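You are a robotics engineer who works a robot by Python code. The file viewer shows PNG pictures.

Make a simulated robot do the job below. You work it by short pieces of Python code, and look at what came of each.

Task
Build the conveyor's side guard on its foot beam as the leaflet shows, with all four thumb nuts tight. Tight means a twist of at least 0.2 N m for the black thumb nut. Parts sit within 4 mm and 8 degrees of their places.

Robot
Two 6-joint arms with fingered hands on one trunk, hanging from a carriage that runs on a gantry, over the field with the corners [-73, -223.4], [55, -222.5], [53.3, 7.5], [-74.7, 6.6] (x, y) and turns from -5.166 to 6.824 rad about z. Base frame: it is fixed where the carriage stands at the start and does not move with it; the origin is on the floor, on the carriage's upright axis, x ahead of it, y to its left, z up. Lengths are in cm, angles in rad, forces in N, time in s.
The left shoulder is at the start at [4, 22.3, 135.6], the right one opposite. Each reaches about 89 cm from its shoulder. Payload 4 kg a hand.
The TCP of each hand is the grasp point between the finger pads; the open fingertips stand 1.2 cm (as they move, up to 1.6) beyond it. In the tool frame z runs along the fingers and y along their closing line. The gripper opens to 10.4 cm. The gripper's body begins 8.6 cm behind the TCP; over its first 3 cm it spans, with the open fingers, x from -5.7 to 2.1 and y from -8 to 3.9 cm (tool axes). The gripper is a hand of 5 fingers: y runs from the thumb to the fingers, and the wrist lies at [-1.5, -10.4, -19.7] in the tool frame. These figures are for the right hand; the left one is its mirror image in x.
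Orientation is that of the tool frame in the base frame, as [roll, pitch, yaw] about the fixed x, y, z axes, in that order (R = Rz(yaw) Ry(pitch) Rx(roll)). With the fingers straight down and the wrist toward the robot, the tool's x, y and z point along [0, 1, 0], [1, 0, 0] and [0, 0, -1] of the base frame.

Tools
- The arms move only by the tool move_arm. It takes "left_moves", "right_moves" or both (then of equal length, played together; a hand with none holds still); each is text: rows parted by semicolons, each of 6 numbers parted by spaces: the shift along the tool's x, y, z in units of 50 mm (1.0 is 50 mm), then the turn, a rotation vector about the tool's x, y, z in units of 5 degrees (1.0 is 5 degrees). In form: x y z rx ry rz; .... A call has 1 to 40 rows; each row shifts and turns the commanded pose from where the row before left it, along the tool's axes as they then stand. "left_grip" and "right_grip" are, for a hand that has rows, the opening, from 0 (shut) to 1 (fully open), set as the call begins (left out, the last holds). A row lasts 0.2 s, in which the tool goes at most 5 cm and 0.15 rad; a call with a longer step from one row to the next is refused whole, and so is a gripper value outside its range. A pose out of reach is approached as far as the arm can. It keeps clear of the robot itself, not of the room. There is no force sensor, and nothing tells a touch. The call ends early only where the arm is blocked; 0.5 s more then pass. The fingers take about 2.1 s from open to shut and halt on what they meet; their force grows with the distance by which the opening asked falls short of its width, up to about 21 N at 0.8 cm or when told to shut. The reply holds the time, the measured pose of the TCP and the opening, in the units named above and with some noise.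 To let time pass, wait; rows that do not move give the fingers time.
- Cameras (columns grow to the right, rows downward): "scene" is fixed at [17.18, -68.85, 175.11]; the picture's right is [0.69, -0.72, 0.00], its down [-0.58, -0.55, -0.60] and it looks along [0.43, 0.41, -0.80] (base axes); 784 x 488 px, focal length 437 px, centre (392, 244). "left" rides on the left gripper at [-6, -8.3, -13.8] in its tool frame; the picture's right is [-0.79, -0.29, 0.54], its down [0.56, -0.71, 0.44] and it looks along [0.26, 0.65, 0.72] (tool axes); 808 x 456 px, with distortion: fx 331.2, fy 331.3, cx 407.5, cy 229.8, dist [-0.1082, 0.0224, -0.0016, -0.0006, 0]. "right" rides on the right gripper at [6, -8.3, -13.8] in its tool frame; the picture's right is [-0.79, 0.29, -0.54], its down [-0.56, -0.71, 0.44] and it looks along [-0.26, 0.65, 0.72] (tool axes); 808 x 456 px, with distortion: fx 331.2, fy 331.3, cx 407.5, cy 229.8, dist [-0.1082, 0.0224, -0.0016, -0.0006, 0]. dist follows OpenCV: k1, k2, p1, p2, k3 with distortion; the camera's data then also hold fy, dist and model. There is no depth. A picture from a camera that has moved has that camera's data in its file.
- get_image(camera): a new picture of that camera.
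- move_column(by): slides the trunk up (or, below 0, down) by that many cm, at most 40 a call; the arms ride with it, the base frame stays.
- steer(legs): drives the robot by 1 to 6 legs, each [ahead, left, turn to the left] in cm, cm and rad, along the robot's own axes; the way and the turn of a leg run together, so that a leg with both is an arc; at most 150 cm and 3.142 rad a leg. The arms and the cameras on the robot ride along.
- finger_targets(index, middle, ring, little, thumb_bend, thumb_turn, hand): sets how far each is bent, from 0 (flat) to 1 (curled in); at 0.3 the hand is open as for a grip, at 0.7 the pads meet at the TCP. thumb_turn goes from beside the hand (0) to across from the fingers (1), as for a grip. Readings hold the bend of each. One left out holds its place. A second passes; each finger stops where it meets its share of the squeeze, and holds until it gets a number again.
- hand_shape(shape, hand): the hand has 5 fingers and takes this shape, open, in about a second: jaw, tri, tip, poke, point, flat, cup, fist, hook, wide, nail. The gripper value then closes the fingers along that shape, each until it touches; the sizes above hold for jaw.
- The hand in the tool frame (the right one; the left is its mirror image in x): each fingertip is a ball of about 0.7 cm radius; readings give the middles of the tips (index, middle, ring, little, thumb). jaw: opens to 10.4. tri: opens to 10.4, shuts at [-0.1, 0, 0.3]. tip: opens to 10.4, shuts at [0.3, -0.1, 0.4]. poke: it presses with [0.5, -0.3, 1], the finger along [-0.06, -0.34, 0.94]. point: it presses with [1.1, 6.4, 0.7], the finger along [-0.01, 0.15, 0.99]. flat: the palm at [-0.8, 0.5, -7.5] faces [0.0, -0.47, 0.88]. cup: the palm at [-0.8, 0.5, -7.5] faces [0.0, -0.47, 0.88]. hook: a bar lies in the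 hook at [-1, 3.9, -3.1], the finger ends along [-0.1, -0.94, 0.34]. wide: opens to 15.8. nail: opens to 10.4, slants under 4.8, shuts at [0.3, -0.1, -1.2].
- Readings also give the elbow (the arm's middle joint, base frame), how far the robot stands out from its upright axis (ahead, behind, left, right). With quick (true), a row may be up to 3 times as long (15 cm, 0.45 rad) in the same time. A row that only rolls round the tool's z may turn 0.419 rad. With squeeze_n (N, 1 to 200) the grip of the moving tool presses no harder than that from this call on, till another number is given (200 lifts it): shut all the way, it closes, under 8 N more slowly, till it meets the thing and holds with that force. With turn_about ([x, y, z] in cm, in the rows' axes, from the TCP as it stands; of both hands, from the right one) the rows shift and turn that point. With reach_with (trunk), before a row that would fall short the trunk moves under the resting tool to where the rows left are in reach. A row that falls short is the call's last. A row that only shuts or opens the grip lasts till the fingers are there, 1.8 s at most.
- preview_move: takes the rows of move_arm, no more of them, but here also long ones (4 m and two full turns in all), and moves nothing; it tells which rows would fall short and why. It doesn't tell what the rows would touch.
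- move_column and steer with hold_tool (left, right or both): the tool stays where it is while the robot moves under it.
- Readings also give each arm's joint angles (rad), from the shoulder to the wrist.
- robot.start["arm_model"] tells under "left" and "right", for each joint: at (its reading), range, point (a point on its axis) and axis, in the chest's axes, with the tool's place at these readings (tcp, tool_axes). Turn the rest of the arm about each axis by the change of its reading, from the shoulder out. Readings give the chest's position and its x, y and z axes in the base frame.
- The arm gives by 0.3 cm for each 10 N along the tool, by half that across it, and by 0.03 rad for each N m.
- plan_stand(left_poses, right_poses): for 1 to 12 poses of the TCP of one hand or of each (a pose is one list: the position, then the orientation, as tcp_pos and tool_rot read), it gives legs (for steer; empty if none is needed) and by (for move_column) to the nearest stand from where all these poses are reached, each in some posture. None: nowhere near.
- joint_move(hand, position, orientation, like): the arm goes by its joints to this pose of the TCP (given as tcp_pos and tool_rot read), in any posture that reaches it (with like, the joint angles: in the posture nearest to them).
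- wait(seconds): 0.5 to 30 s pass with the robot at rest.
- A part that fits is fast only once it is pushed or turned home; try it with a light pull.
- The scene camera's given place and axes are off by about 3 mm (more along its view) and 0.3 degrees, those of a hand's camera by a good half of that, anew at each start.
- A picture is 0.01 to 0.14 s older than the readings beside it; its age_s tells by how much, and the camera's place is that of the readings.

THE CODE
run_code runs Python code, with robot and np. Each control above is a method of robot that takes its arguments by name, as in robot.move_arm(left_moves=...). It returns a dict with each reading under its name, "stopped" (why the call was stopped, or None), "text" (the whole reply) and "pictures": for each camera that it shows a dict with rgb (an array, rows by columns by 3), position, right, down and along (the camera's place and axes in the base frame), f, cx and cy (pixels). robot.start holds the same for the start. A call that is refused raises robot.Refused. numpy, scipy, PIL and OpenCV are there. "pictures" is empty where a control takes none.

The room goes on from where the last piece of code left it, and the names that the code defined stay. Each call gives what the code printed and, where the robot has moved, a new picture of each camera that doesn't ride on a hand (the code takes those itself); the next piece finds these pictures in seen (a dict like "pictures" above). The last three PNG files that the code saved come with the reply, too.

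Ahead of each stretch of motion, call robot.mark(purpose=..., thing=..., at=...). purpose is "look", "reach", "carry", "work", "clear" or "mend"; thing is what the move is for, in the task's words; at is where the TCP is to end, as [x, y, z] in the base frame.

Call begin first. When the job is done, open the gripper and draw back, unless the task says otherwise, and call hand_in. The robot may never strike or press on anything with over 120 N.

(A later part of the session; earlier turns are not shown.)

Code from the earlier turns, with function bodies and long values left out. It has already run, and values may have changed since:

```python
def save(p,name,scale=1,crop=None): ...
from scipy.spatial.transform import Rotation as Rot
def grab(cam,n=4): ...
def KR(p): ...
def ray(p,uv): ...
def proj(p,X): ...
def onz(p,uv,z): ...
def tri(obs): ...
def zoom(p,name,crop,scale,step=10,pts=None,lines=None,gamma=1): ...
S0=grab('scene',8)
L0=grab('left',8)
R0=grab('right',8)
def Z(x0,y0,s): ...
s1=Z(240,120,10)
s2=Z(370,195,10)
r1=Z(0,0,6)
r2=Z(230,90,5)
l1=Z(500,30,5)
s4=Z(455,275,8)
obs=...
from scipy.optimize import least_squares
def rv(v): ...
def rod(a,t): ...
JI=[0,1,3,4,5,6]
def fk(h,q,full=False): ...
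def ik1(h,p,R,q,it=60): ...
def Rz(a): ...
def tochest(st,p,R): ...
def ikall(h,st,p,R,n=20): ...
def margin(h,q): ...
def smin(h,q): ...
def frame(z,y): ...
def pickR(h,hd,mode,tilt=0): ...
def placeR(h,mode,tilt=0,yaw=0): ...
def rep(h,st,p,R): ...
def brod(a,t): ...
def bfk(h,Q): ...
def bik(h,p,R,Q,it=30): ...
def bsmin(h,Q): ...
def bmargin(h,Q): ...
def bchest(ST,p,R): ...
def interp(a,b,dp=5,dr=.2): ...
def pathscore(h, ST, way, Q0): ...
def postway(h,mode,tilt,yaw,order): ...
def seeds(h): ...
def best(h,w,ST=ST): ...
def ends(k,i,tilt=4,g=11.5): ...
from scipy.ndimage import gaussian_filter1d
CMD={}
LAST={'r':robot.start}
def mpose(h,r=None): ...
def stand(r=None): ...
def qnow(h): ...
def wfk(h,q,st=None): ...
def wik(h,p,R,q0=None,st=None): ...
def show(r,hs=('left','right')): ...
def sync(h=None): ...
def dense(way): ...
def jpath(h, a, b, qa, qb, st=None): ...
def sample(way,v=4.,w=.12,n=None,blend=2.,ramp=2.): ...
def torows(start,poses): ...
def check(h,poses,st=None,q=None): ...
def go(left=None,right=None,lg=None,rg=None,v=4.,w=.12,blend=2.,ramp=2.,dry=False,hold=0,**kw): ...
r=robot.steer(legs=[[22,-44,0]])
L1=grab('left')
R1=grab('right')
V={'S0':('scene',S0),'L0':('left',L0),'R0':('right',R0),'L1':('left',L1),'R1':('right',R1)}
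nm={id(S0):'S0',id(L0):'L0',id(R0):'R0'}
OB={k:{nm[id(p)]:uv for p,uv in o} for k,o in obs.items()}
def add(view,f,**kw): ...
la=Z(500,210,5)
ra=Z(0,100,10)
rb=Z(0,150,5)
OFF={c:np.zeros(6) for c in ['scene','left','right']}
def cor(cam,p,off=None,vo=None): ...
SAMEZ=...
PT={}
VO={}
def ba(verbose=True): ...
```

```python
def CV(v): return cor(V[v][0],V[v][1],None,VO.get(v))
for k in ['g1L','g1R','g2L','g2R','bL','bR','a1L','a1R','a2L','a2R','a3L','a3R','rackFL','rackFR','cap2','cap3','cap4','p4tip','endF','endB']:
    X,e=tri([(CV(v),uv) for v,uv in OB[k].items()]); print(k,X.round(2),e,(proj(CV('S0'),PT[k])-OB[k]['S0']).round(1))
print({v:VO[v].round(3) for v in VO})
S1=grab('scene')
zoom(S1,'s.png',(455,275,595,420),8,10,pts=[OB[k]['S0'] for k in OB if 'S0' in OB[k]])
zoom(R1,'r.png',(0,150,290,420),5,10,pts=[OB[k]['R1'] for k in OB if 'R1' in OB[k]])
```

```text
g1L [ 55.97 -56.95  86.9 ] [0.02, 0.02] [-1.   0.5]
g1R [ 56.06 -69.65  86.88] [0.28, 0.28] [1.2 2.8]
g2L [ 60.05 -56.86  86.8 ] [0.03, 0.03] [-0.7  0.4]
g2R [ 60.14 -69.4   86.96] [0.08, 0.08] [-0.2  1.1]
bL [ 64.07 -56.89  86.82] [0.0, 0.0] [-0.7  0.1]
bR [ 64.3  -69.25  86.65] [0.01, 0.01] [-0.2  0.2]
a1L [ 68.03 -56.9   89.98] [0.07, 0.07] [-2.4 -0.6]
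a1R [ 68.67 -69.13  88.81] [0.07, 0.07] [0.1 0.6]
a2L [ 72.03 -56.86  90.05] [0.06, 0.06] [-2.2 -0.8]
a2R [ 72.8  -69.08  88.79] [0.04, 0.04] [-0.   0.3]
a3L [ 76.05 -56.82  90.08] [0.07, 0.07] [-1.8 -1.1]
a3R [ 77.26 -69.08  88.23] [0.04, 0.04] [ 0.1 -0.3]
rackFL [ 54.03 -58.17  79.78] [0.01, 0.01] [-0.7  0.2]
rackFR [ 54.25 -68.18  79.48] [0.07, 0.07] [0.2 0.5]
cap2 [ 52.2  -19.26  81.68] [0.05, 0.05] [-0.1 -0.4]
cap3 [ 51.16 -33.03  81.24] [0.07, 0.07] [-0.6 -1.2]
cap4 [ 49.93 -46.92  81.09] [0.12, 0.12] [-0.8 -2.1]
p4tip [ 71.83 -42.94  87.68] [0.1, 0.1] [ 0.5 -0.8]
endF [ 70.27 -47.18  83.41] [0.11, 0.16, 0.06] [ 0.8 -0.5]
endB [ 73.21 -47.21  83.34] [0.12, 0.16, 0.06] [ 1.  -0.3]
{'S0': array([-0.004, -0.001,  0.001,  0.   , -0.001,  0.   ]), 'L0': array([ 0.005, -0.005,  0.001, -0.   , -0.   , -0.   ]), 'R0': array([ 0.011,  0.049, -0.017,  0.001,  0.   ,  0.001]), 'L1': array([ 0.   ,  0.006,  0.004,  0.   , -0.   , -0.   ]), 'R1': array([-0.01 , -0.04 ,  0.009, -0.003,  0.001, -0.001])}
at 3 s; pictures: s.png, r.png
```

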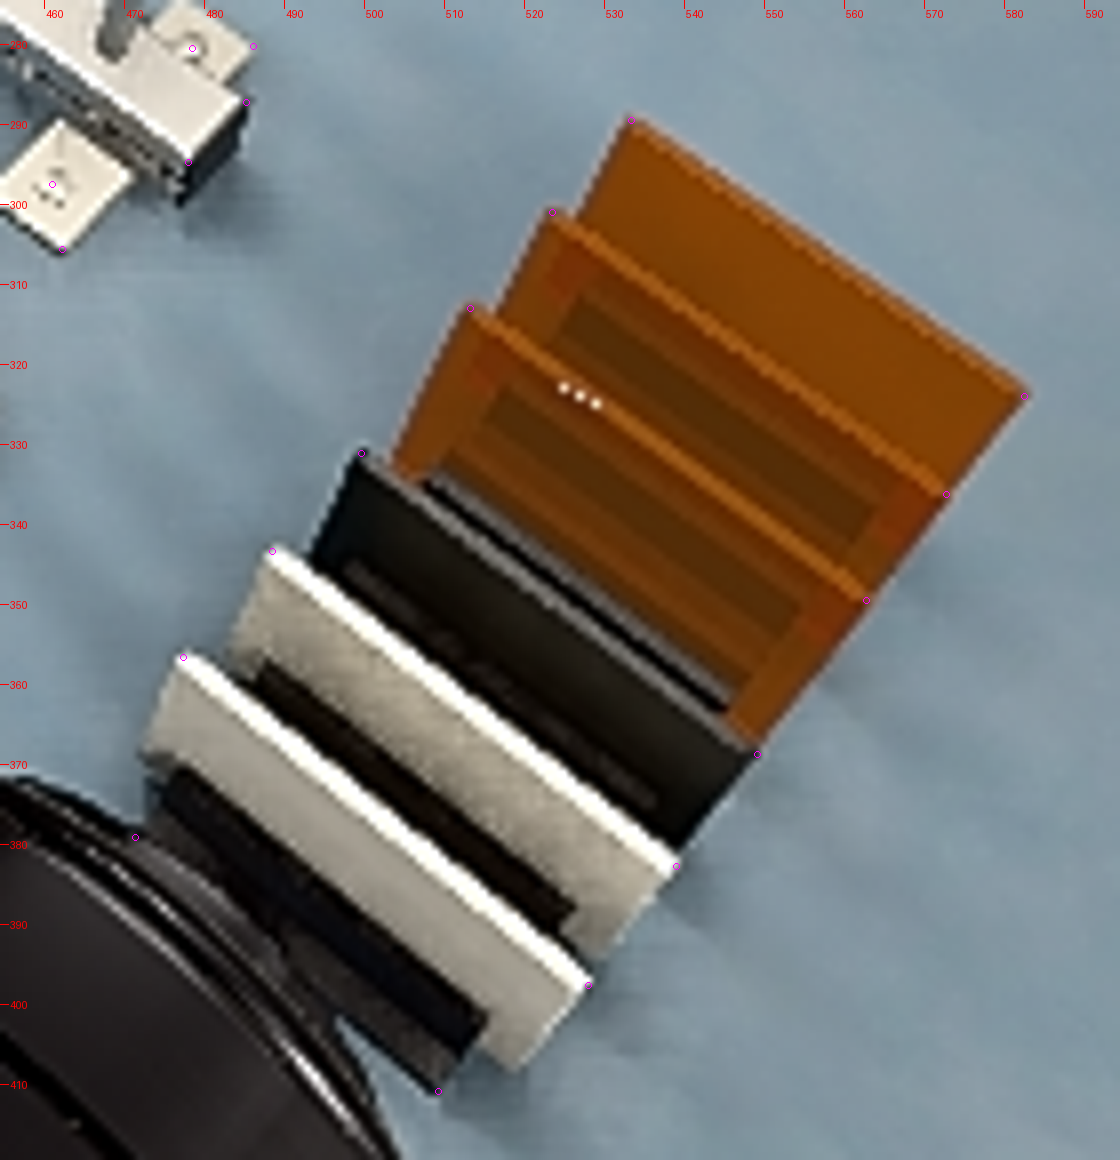

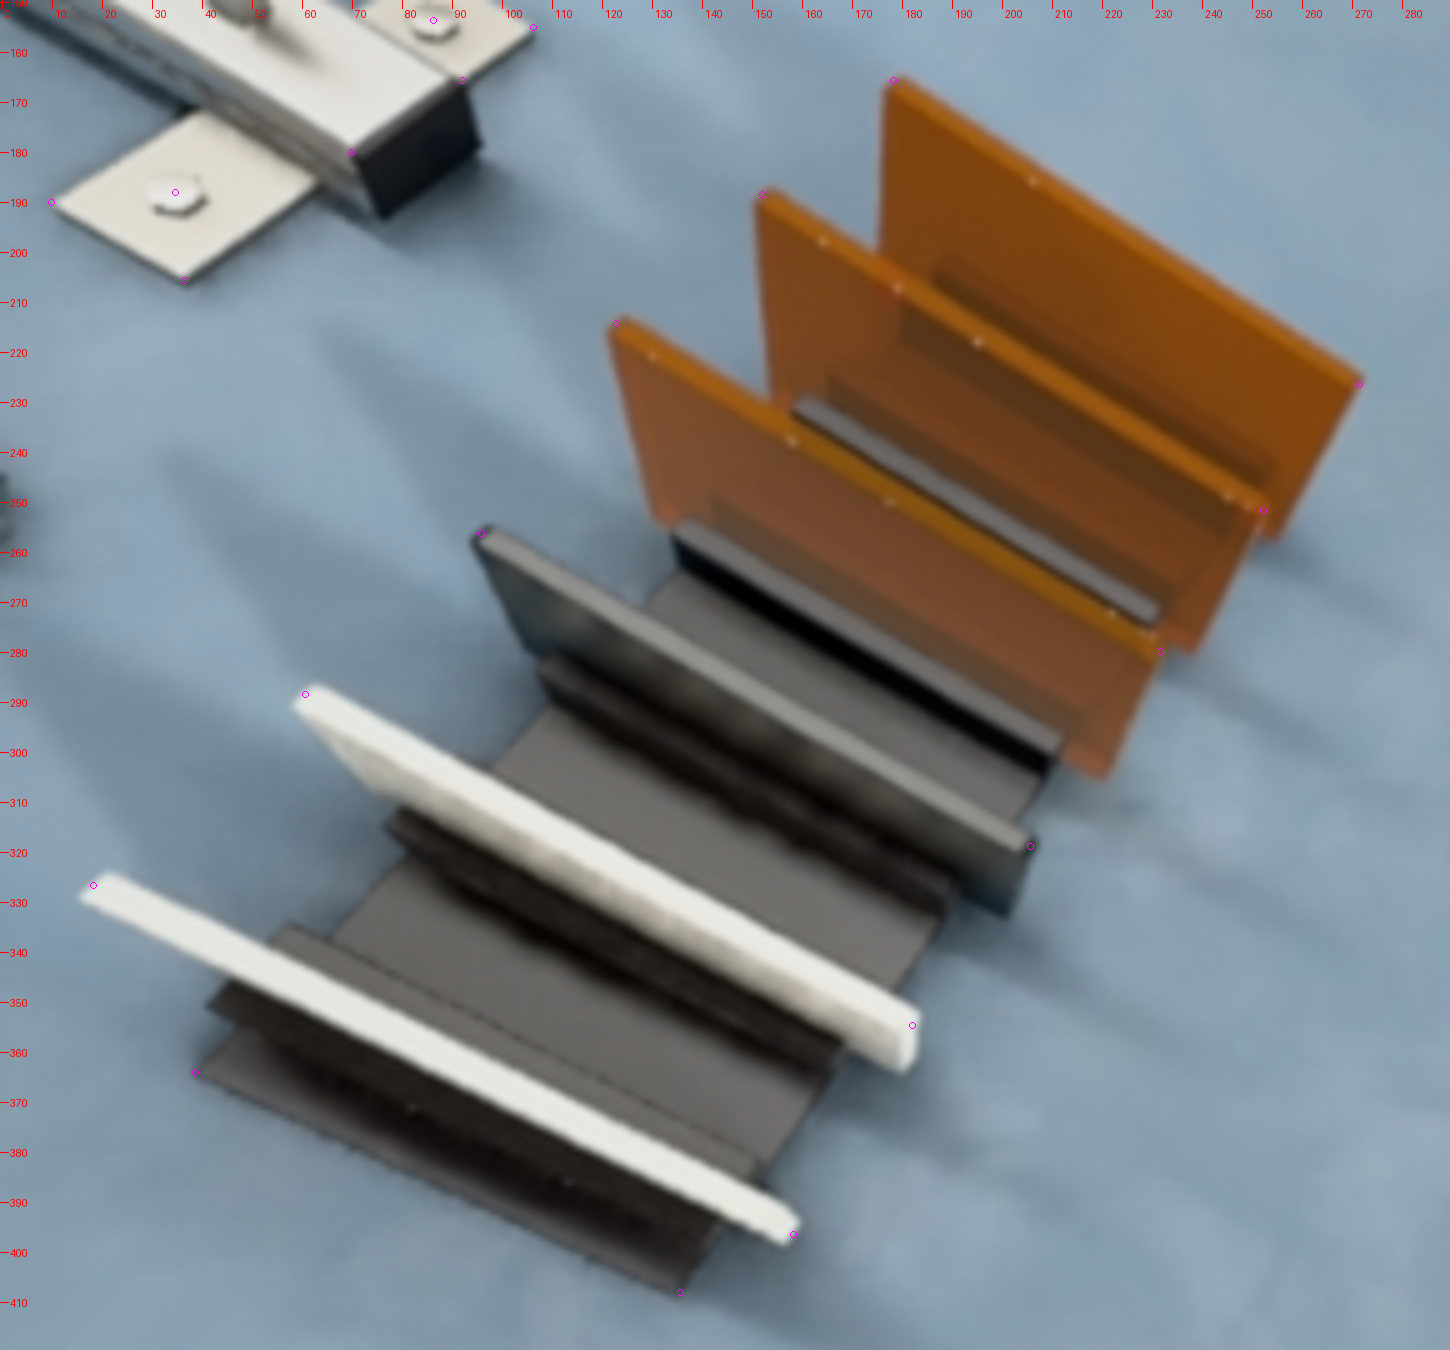

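```python
SAMEZ=[g for g in SAMEZ if g[0] not in('g1L','a1L','rackFL','cap2')]
for k in ['g1R','g2R','bR','a1R','a2R','a3R','rackFR','cap2']: OB.pop(k);PT.pop(k)
ba(False)
for k in ['p1tip','p2tip','p3tip','p4tip','endF','postD_tl','postC_tl','footFLc','nutC','nutD','cap3','cap4','g1L','a1L']: print(k,PT[k].round(2))
for uv in [r1(240,662),r1(380,750),r1(935,308)]: print(onz(CV('R0'),uv,82.85))
CAMT={}
for h,p in (('left',L0),('right',R0)):
    s=1 if h=='right' else -1
    Rm=np.array([[-.79,.29*s,-.54*s],[-.56*s,-.71,.44],[-.26*s,.65,.72]]);u,_,vt=np.linalg.svd(Rm);CAMT[h]=(np.array([6*s,-8.3,-13.8]),u@vt)
def vcam(h,p,R):
    q=dict(L0);q['position']=np.array(p)+R@CAMT[h][0];q['right'],q['down'],q['along']=CAMT[h][1]@R.T;return q
RN=frame([0,0,-1],[1,0,0])
rs=np.random.RandomState(1);cands=[]
tg=np.array([[71.8,-43,83.4],[71.8,-43,98],[71.6,-29,83.4],[71.6,-29,98]])
for i in range(4000):
    p=rs.uniform([50,-75,94],[72,-50,108]);R=Rz(rs.uniform(-.2,1.2))@rv([rs.uniform(-.4,.4),rs.uniform(-.5,.3),0])@RN
    c=vcam('right',p,R)
    if ((tg-c['position'])@c['along']<5).any(): continue
    uv=proj(c,tg)
    if uv[:,0].min()<40 or uv[:,0].max()>370 or uv[:,1].min()<15 or uv[:,1].max()>330: continue
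    tips=p+np.array(robot.start['right_fingertips'])@R.T
    if np.linalg.norm(tips[:,:2]-[71.8,-43],axis=1).min()<11 or tips[:,2].min()<94: continue
    q,ok=wik('right',p,R)
    if ok and margin('right',q)>.1: cands.append((np.linalg.norm(c['position']-tg[0]),p,R,q,c['position'],uv))
cands.sort(key=lambda x:x[0])
for d,p,R,q,c,uv in cands[:6]: print(round(d,1),p.round(0),np.degrees(Rot.from_matrix(R@RN.T).as_rotvec()).round(0),q.round(2),c.round(0),uv.round(0).tolist())
```

```text
scene [0.073 0.036 0.266] [ 0.02  -0.225  0.054]
left [ 0.055 -0.021  0.072] [ 0.029 -0.069 -0.262]
right [-0.02  -0.037 -0.321] [ 0.038 -0.011 -0.196]
S0 rms 0.27 []
L0 rms 0.18 []
R0 rms 0.35 [('r3a', 1.0)]
L1 rms 0.25 []
R1 rms 0.18 []
p1tip [71.63 -1.09 87.91]
p2tip [ 71.68 -15.12  87.91]
p3tip [ 71.73 -29.15  87.91]
p4tip [ 71.79 -43.18  87.91]
endF [ 70.32 -47.31  83.37]
postD_tl [72.8   6.19 82.76]
postC_tl [70.57 11.47 82.76]
footFLc [66.73 -1.57 80.28]
nutC [68.45 -7.11 81.5 ]
nutD [ 76.04 -11.09  81.49]
cap3 [ 51.34 -33.04  80.87]
cap4 [ 50.02 -47.03  80.85]
g1L [ 55.84 -57.19  87.46]
a1L [ 67.78 -57.19  90.57]
[53.762  5.769 82.85 ]
[53.797  2.783 82.85 ]
[72.819  6.139 82.85 ]
33.1 [ 71. -56.  99.] [ 15. -22.  23.] [-0.03 -0.21  2.17  0.38 -1.22 -0.41] [ 58. -58. 109.] [[195.0, 323.0], [233.0, 177.0], [107.0, 226.0], [121.0, 79.0]]
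35.4 [ 70. -61.  97.] [20. -4. 15.] [ 0.06 -0.01  2.1   0.43 -1.46 -0.05] [ 60. -62. 111.] [[221.0, 254.0], [196.0, 115.0], [130.0, 183.0], [78.0, 39.0]]
35.6 [ 65. -57.  98.] [ 14. -25.  24.] [-0.27 -0.15  2.32  0.5  -1.1  -0.5 ] [ 50. -59. 107.] [[245.0, 281.0], [300.0, 149.0], [164.0, 200.0], [199.0, 72.0]]
36.4 [ 71. -61. 101.] [  9. -10.  17.] [ 0.1  -0.18  2.17  0.17 -1.5  -0.25] [ 60. -60. 113.] [[170.0, 262.0], [176.0, 132.0], [78.0, 169.0], [48.0, 16.0]]
36.8 [ 69. -60. 101.] [ 10. -17.  15.] [-0.02 -0.19  2.27  0.2  -1.37 -0.26] [ 56. -60. 112.] [[169.0, 278.0], [189.0, 146.0], [72.0, 191.0], [62.0, 44.0]]
37.1 [ 70. -58. 103.] [  5. -16.  30.] [ 0.09 -0.25  2.24  0.24 -1.54 -0.52] [ 57. -59. 114.] [[199.0, 269.0], [248.0, 158.0], [140.0, 167.0], [169.0, 44.0]]
at 3 s; pictures: none, as the robot has not moved
```

```python
ZT=79.85
def grasp_post(bl,tl,g=11.5,tilt=4,z=None):
    bl=np.array(bl[:2],float);a=np.array(tl[:2],float)-bl;a/=np.linalg.norm(a);n=np.array([a[1],-a[0]])
    c=bl+1.5*n+g*a;hd=np.degrees(np.arctan2(a[1],a[0]))
    return np.array([*c,ZT+1.5+.3 if z is None else z]),pickR('left',hd,'up',tilt)
gp,gR=grasp_post([53.76,5.77],[72.8,6.17]);print(gp)
pre=(gp+[0,0,8],gR)
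obsP=(np.array([64.5,-59.5,100.]),rv(np.radians([14,-24,24]))@RN)
PS=go(left=[(gp+[0,0,14],gR),pre],right=[obsP],dry=True,blend=6)
print(check('left',PS['left']+sample([pre,(gp,gR)]))[1])
print(robot.preview_move(left_moves=torows(CMD['left'],PS['left']),right_moves=torows(CMD['right'],PS['right']))['text'])
print(proj(vcam('right',*obsP),tg))
```

```text
[65.289  4.512 81.65 ]
left n 17 margin 0.12 smin 0.34 dq 0.11 q [ 0.18  0.28  1.55 -0.38 -1.76  1.44]
right fail at [ 63.8 -77.2 112. ] [ 0.02  0.89  2.51  0.69 -1.61  0.67]
n 22 margin 0.12 smin 0.34 dq 0.11 q [ 0.17  0.23  1.31 -0.42 -1.54  1.55]
right hand would fall short: row 3, 5 (row 3: joint 3 at its end (1 is at the shoulder); short by 1.6 cm and 0.052 rad; another posture of the arm reaches the last pose; with reach_with the robot looks for a place from which the rows are in reach)
left fingertips at the last pose, as now bent (base frame): [[66.2, 10.4, 89.3], [64.1, 10.5, 89.4], [62.0, 10.5, 89.9], [59.8, 10.0, 91.9], [65.4, -1.3, 89.5]]
right fingertips at the last pose, as now bent (base frame): [[69.0, -56.4, 102.4], [70.1, -58.2, 102.1], [70.9, -60.2, 102.2], [71.0, -63.0, 103.2], [59.8, -61.4, 97.2]]
[[231.584 279.065]
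 [277.344 157.067]
 [156.697 202.105]
 [184.87   82.273]]
at 3 s; pictures: scene
```

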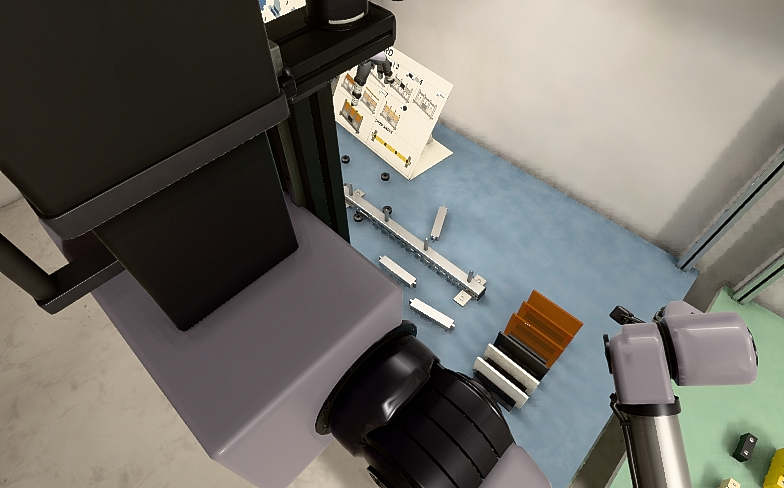

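```python
def jto(h,b,seed=None,a=None,qa=None):
    a=a or CMD[h]
    if qa is None: qa=wik(h,*a)[0]
    qb,ok=wik(h,*b,seed if seed is not None else qa)
    if not ok: raise Exception('no ik %s'%qb.round(2))
    return jpath(h,a,b,qa,qb)
lp=jto('left',(gp+[0,0,12],gR))+[pre]
rp=jto('right',obsP)
print(np.array([p for p,R in lp[::4]]).round(0).tolist(),np.array([p for p,R in rp[::4]]).round(0).tolist())
PS=go(left=lp,right=rp,dry=True,blend=4)
t=robot.preview_move(left_moves=torows(CMD['left'],PS['left']),right_moves=torows(CMD['right'],PS['right']))['text'];print(t)
if 'short' not in t.split('\n')[0] or 'no ' in t.split('\n')[0]:
    robot.mark(purpose='reach',thing='first post',at=pre[0].tolist())
    r=go(left=lp,right=rp,lg=.5,blend=4)
    L2=grab('left');R2=grab('right');save(L2,'l.png',2);save(R2,'r.png',2)
    print(r['left_fingertips'])
```

```text
[[81.0, -1.0, 111.0], [79.0, -0.0, 108.0], [78.0, 0.0, 105.0], [76.0, 1.0, 102.0], [73.0, 2.0, 100.0], [71.0, 3.0, 97.0], [69.0, 4.0, 96.0], [66.0, 4.0, 94.0]] [[64.0, -78.0, 112.0], [64.0, -75.0, 110.0], [64.0, -72.0, 107.0], [64.0, -70.0, 105.0], [64.0, -67.0, 104.0], [64.0, -65.0, 102.0], [64.0, -62.0, 101.0], [64.0, -60.0, 100.0]]
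left n 17 margin 0.15 smin 0.36 dq 0.10 q [ 0.18  0.28  1.55 -0.38 -1.76  1.44]
right n 17 margin 0.00 smin 0.06 dq 0.09 q [-0.25 -0.05  2.39  0.51 -1.16 -0.37]
every row is in reach
left fingertips at the last pose, as now bent (base frame): [[66.2, 10.4, 89.3], [64.1, 10.5, 89.4], [62.0, 10.4, 89.9], [59.8, 10.0, 91.9], [65.4, -1.3, 89.5]]
right fingertips at the last pose, as now bent (base frame): [[69.0, -56.4, 102.4], [70.1, -58.2, 102.1], [70.9, -60.2, 102.1], [71.0, -63.0, 103.2], [59.8, -61.4, 97.2]]
t 7.1 stopped None stand [ 22.21  -43.53   -0.002 135.64 ]
  left [65.31  4.46 89.54] [-3.139, -0.071, -3.118] gap 5.12 err [ 0.02 -0.05 -0.11] rot [-0.1  0.1  0.2] q [ 0.18  0.27  1.56 -0.38 -1.77  1.45]
  right [ 64.53 -59.47  99.97] [2.683, -0.142, 2.025] gap 10.35 err [ 0.03  0.03 -0.03] rot [-0.1  0.1 -0.4] q [-0.26 -0.05  2.38  0.5  -1.15 -0.36]
[[-0.86, 3.33, 0.42], [0.94, 3.33, 0.37], [2.89, 3.34, 0.04], [5.07, 3.28, -1.11], [0.02, -3.41, 0.3]]
at 7 s; pictures: scene, l.png, r.png
```

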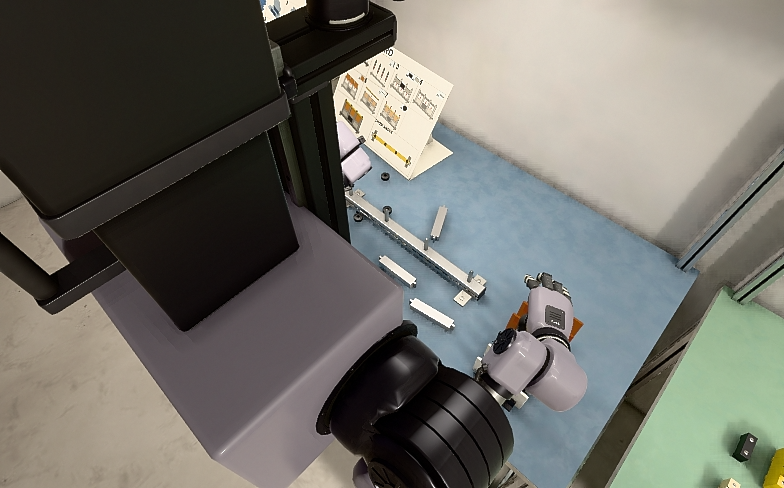

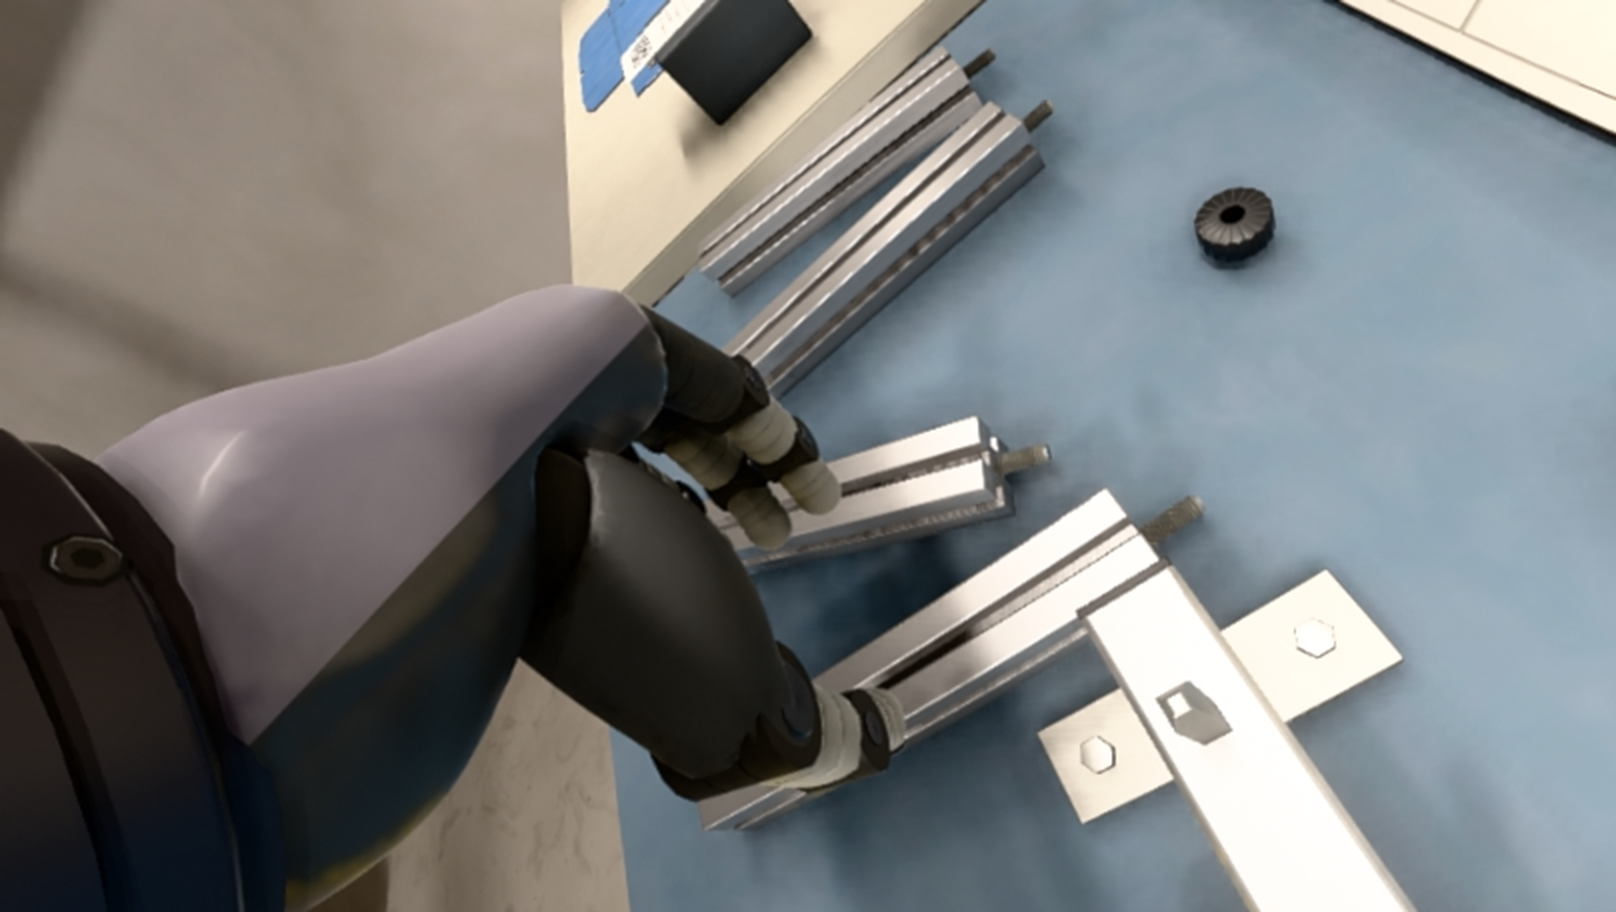

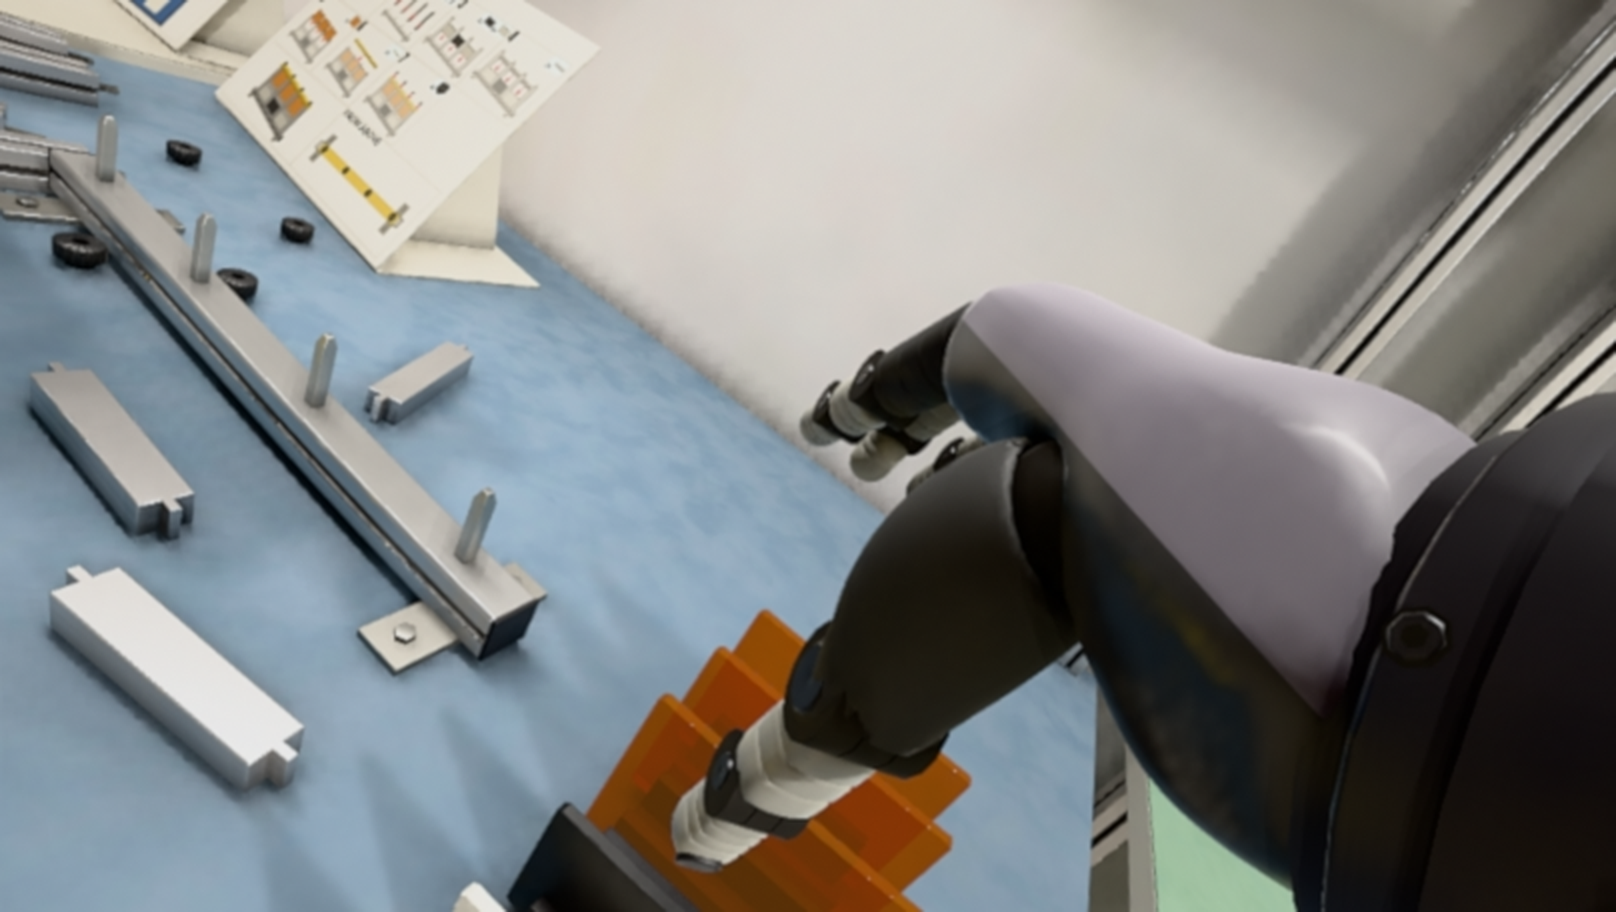

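```python
V['L2']=('left',L2);V['R2']=('right',R2)
zoom(L2,'l.png',(470,190,720,430),6,10)
zoom(R2,'r1.png',(0,40,250,220),6,10)
zoom(R2,'r2.png',(10,230,290,410),6,10)
```

```text
at 7 s; pictures: l.png, r1.png, r2.png
```

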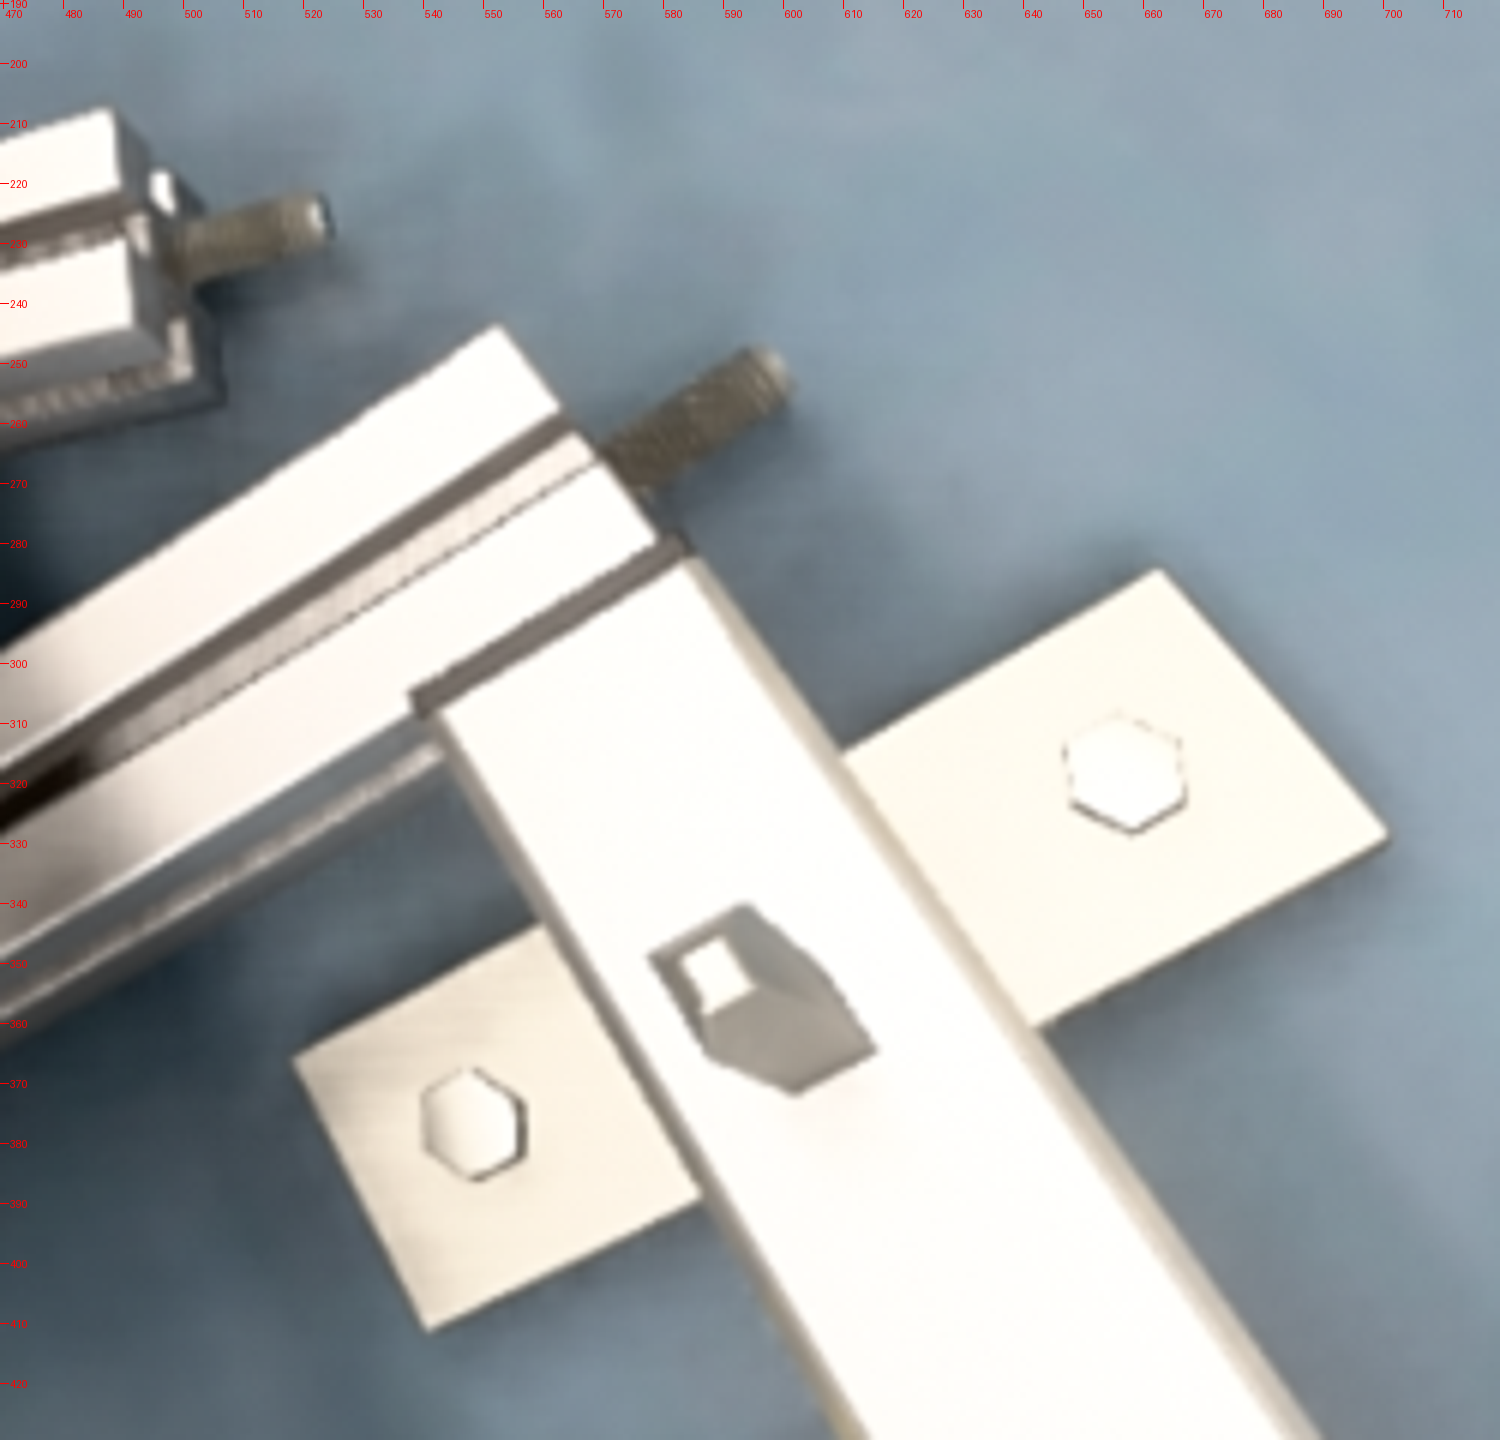

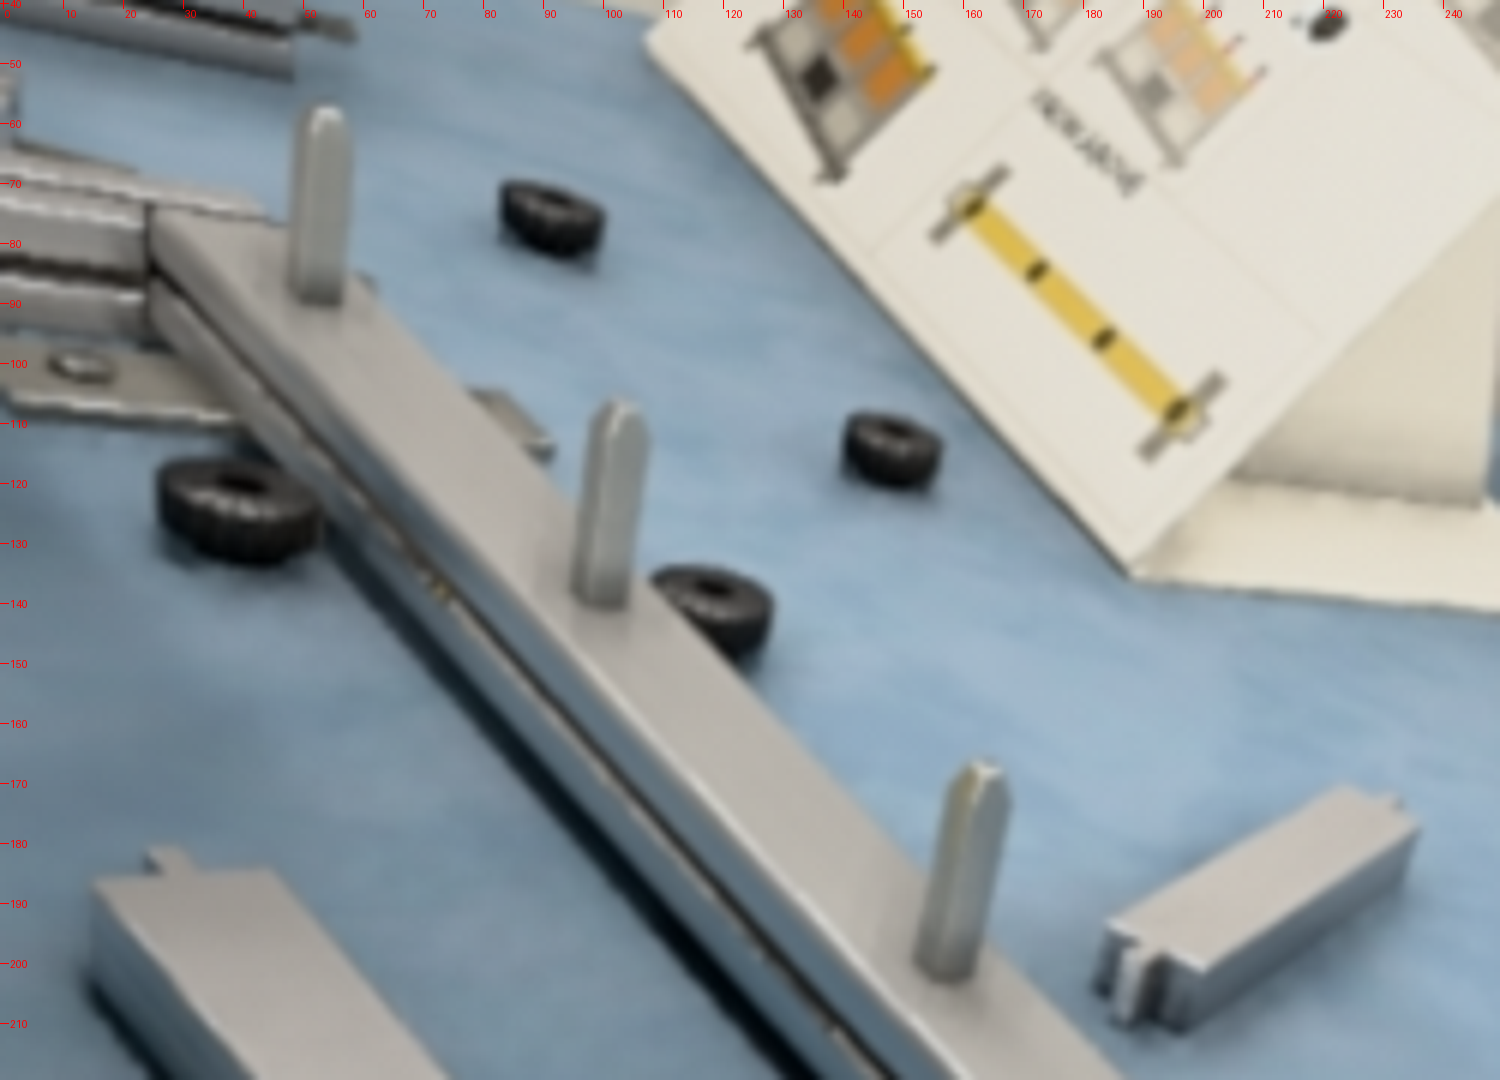

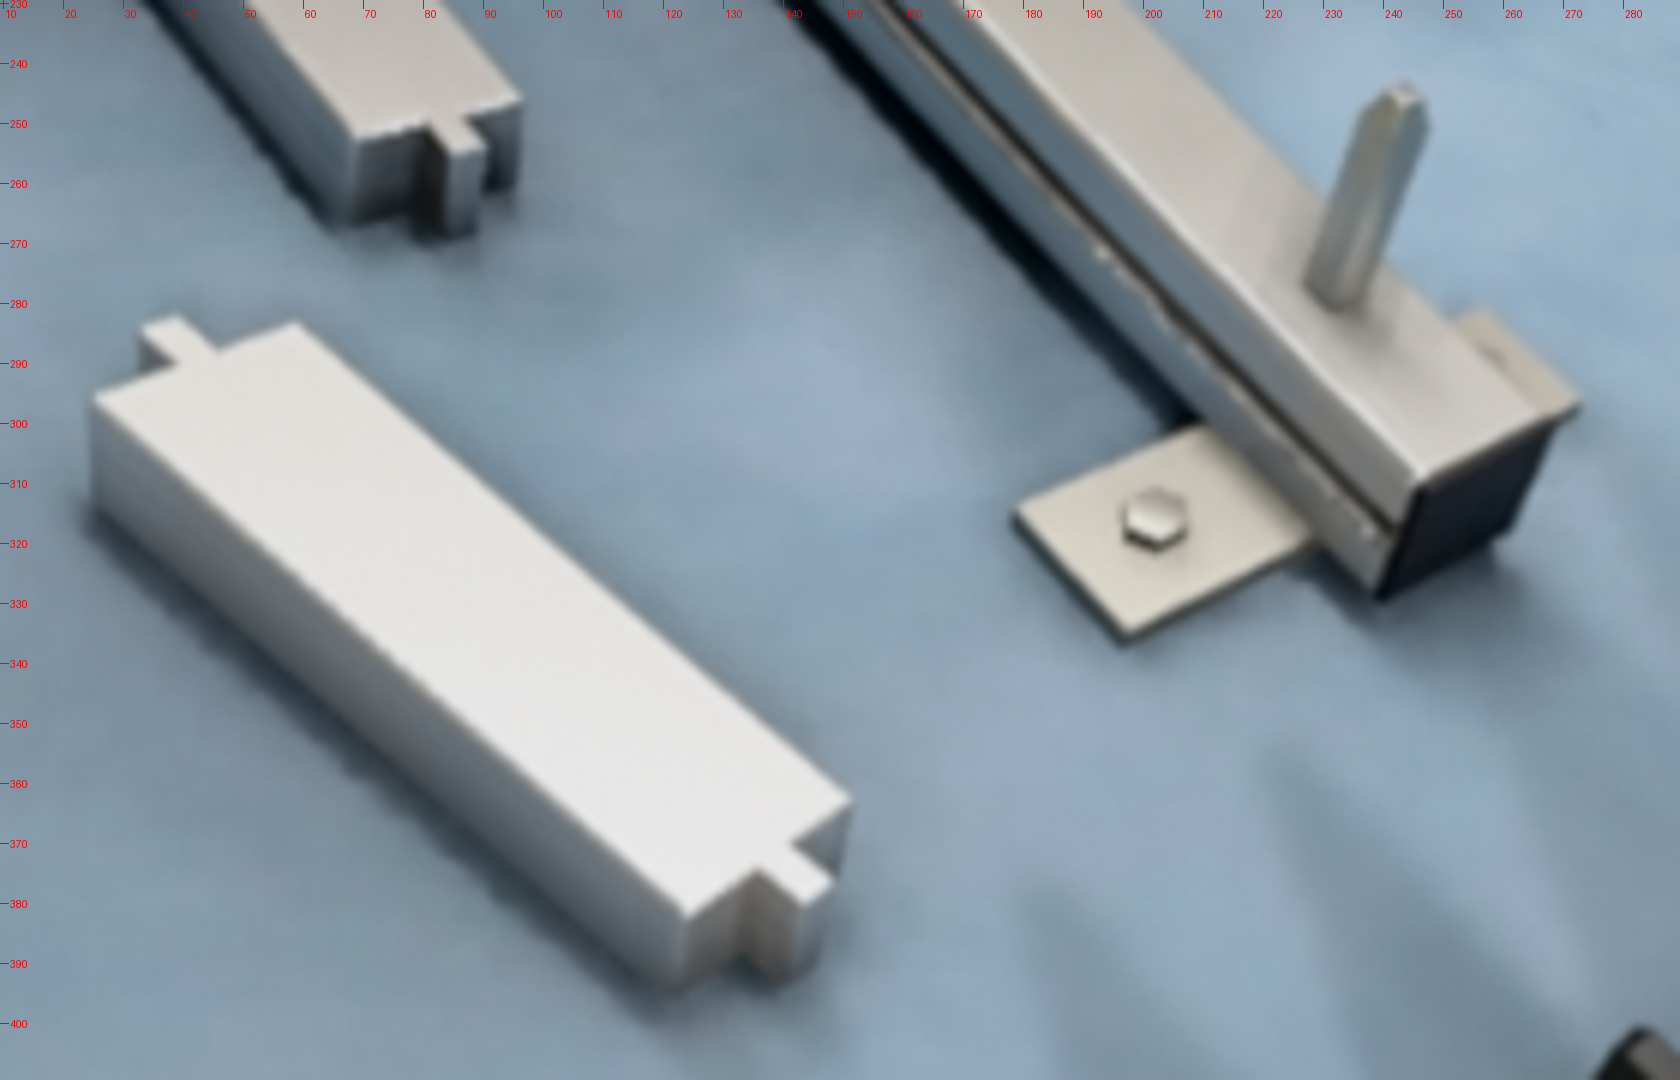

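```python
add('L2',Z(470,190,6),p1tip=(715,974),boltBL=(1124,771),boltFL=(470,1123),footBLc=(1158,568),footBL2=(1388,832),footFL2=(293,1059),footFLc=(428,1331),postD_tl=(498,324),postC_tl=(110,107),postC_tip=(326,214))
add('L2',Z(0,0,2),nutA=(1232,214),postA_tl=(941,46),postB_tl=(990,102),postA_tip=(992,55),postB_tip=(1049,107))
add('R2',Z(0,40,6),p1tip=(323,110),p2tip=(620,404),p3tip=(985,768),nutA=(553,195),nutB=(893,424),nutC=(240,482),nutD=(714,587),leafR=(1131,574),r3a=(1420,824),r3b=(1346,786),r3c=(1203,972),r3d=(1106,924),r1a=(90,884),r1b=(272,868))
add('R2',Z(10,230,6),p4tip=(1405,93),boltFR=(1156,516),footFR1=(1014,512),footFR2=(1128,634),footBR1=(1480,308),footBR2=(1582,402),endF=(1424,486),r1c=(355,139),r1d=(523,98),r2a=(92,398),r2b=(296,322),r2c=(686,918),r2d=(852,799))
add('R0',r2,r1a=(173,559),r1b=(214,510),r1c=(481,757),r1d=(509,698),r2a=(519,916),r2b=(544,856),r2c=(821,1046),r2d=(832,987))
add('S0',s2,r1c=(410,900),r1d=(462,836),r2a=(402,1098),r2b=(456,1030),r2c=(797,1331),r2d=(842,1255))
SAMEZ=[g for g in SAMEZ if g[0]!='r3a']+[['r3a','r3b','r3c','r3d','r1a','r1b','r1c','r1d','r2a','r2b','r2c','r2d']]
ba()
print()
c=CV('L2');f=Z(470,190,6)
print('post slot',[onz(c,f(*x),82.8).round(2) for x in [(498,324),(563,409),(603,457),(0,650),(0,948)]])
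print('pin top',[onz(c,f(*x),87.85).round(2) for x in [(679,957),(722,933),(753,987),(708,1013)]],'base',[onz(c,f(*x),83.35).round(2) for x in [(877,1050),(795,1095)]])
print('beam',[onz(c,f(*x),83.35).round(2) for x in [(408,695),(680,532)]], 'stud',onz(c,f(785,365),81.3))
```

```text
scene [ 0.039  0.103 -0.031] [ 0.158 -0.255  0.041]
left [ 0.272  0.031 -0.069] [ 0.028 -0.276 -0.208]
right [ 0.092  0.313 -0.378] [ 0.054 -0.101 -0.122]
S0 rms 0.31 []
L0 rms 0.33 []
R0 rms 0.40 [('r3a', 1.0)]
L1 rms 0.32 []
R1 rms 0.23 []
L2 rms 0.21 []
R2 rms 0.32 []
nutA [81.9  12.67 81.47]; nutB [85.   -1.62 81.49]; nutC [68.15 -7.45 81.48]; nutD [ 75.75 -11.44  81.48]; p1tip [71.3  -1.48 87.89]; p2tip [ 71.39 -15.46  87.89]; p3tip [ 71.48 -29.46  87.89]; boltFL [67.8  -0.48 80.64]; boltBL [74.81 -0.46 80.63]; boltFR [ 68.08 -44.49  80.63]; footFLc [66.34 -2.   80.26]; footBLc [76.27  1.06 80.22]; leafR [89.46 -7.48 80.18]; cap3 [ 51.05 -33.36  80.93]; cap4 [ 49.75 -47.35  80.88]; postA_tip [81.79 31.89 81.16]; postB_tip [81.24 24.87 81.17]; postC_tip [71.65  9.04 81.25]; postA_tl [79.99 33.59 82.7 ]; postA_bl [61.08 36.05 82.7 ]; postB_tl [79.19 26.18 82.69]; postB_bl [60.08 25.14 82.7 ]; postC_tl [70.3  11.16 82.71]; postC_bl [52.63 18.4  82.7 ]; postD_tl [72.53  5.87 82.7 ]; footBL2 [76.3  -1.9  80.25]; r3a [ 87.68 -23.77  81.71]; r3b [ 86.69 -21.71  81.68]; r3c [ 78.06 -28.64  81.7 ]; r3d [ 76.98 -26.55  81.69]; footFL2 [66.3   0.97 80.24]; p4tip [ 71.57 -43.46  87.89]; boltBR [ 75.05 -44.48  80.63]; footFR1 [ 66.59 -43.04  80.24]; footFR2 [ 66.63 -46.02  80.23]; footBR1 [ 76.56 -42.93  80.23]; footBR2 [ 76.6  -45.89  80.23]; endF [ 70.09 -47.66  83.36]; endB [ 72.98 -47.73  83.35]; g1L [ 55.6  -57.49  87.37]; g2L [ 59.63 -57.44  87.3 ]; bL [ 63.61 -57.49  87.36]; a1L [ 67.54 -57.49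  90.53]; a2L [ 71.5  -57.47  90.56]; a3L [ 75.52 -57.43  90.52]; rackFL [ 53.67 -58.69  80.3 ]; r1a [ 61.38 -22.35  81.68]; r1b [ 63.7  -22.28  81.7 ]; r1c [ 61.61 -33.25  81.71]; r1d [ 63.95 -33.06  81.7 ]; r2a [ 57.44 -36.86  81.68]; r2b [ 59.66 -36.54  81.71]; r2c [ 59.16 -47.6   81.7 ]; r2d [ 61.43 -47.19  81.7 ]; 
post slot [array([72.53,  5.84, 82.8 ]), array([72.57,  4.65, 82.8 ]), array([72.61,  4.  , 82.8 ]), array([66.05,  5.77, 82.8 ]), array([64.64,  2.8 , 82.8 ])]
pin top [array([71.16, -1.28, 87.85]), array([71.48, -1.27, 87.85]), array([71.46, -1.66, 87.85]), array([71.13, -1.67, 87.85])] base [array([71.69, -1.85, 83.35]), array([70.93, -1.87, 83.35])]
beam [array([69.82,  2.77, 83.35]), array([72.78,  2.76, 83.35])] stud [74.638  4.387 81.3  ]
at 7 s; pictures: none, as the robot has not moved
```

```python
def circ(c,X,rad,n=24):
    d=X-c['position'];d/=np.linalg.norm(d);a=np.cross(d,[0,0,1.]);a/=np.linalg.norm(a);b=np.cross(d,a)
    t=np.linspace(0,2*np.pi,n+1);return proj(c,X+rad*(np.outer(np.cos(t),a)+np.outer(np.sin(t),b)))
r=LAST['r']
for h,v,name,crop in (('left','L2','l.png',(340,190,480,410)),('right','R2','r.png',(320,170,480,450))):
    p,R=mpose(h);c=V[v][1];K,Rm,d=KR(c)
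    print(h,'cam in tool',R.T@(c['position']-p),(Rm@R).round(3).tolist())
    pf,Rf=wfk(h,qnow(h));print('fk-meas',pf-p,np.degrees(Rot.from_matrix(Rf@R.T).as_rotvec()))
    T=p+np.array(r[h+'_fingertips'])@R.T
    zoom(c,name,crop,5,10,pts=np.vstack([circ(c,T[i],.7,10) for i in (0,1,4)]),lines=[circ(CV(v),T[i],.7) for i in (0,1,4)])
for h,c in (('left',L0),('right',R0)):
    p,R=mpose(h,robot.start);K,Rm,d=KR(c);print(h,'cam in tool',R.T@(c['position']-p),(Rm@R).round(3).tolist())
print({v:VO[v].round(4).tolist() for v in VO})
```

```text
left cam in tool [ -5.954  -8.472 -13.845] [[-0.789, -0.289, 0.542], [0.559, -0.705, 0.436], [0.256, 0.647, 0.718]]
fk-meas [-0.087 -0.135  0.062] [ 0.055 -0.019  0.004]
right cam in tool [  6.007  -8.38  -13.848] [[-0.789, 0.289, -0.542], [-0.558, -0.706, 0.437], [-0.256, 0.647, 0.718]]
fk-meas [ 0.005 -0.141 -0.098] [ 0.05  -0.003  0.04 ]
left cam in tool [ -5.967  -8.274 -13.955] [[-0.79, -0.287, 0.543], [0.557, -0.706, 0.437], [0.258, 0.648, 0.717]]
right cam in tool [  6.118  -8.206 -13.671] [[-0.789, 0.286, -0.544], [-0.557, -0.706, 0.437], [-0.259, 0.648, 0.716]]
{'S0': [0.0003, 0.0007, -0.0001, 0.0001, -0.0001, 0.0], 'L0': [0.0043, 0.0052, 0.011, 0.0007, 0.0002, -0.0002], 'R0': [-0.0011, 0.0095, -0.0173, 0.0001, 0.0007, -0.0001], 'L1': [0.0049, -0.0036, -0.0114, -0.0001, -0.0005, -0.0], 'R1': [-0.0023, -0.0197, -0.0041, -0.0006, 0.0002, -0.0007], 'L2': [-0.0054, -0.001, -0.0001, -0.0005, -0.0, -0.0], 'R2': [0.0052, 0.0129, 0.0201, 0.0006, -0.0015, 0.0005]}
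at 7 s; pictures: l.png, r.png
```

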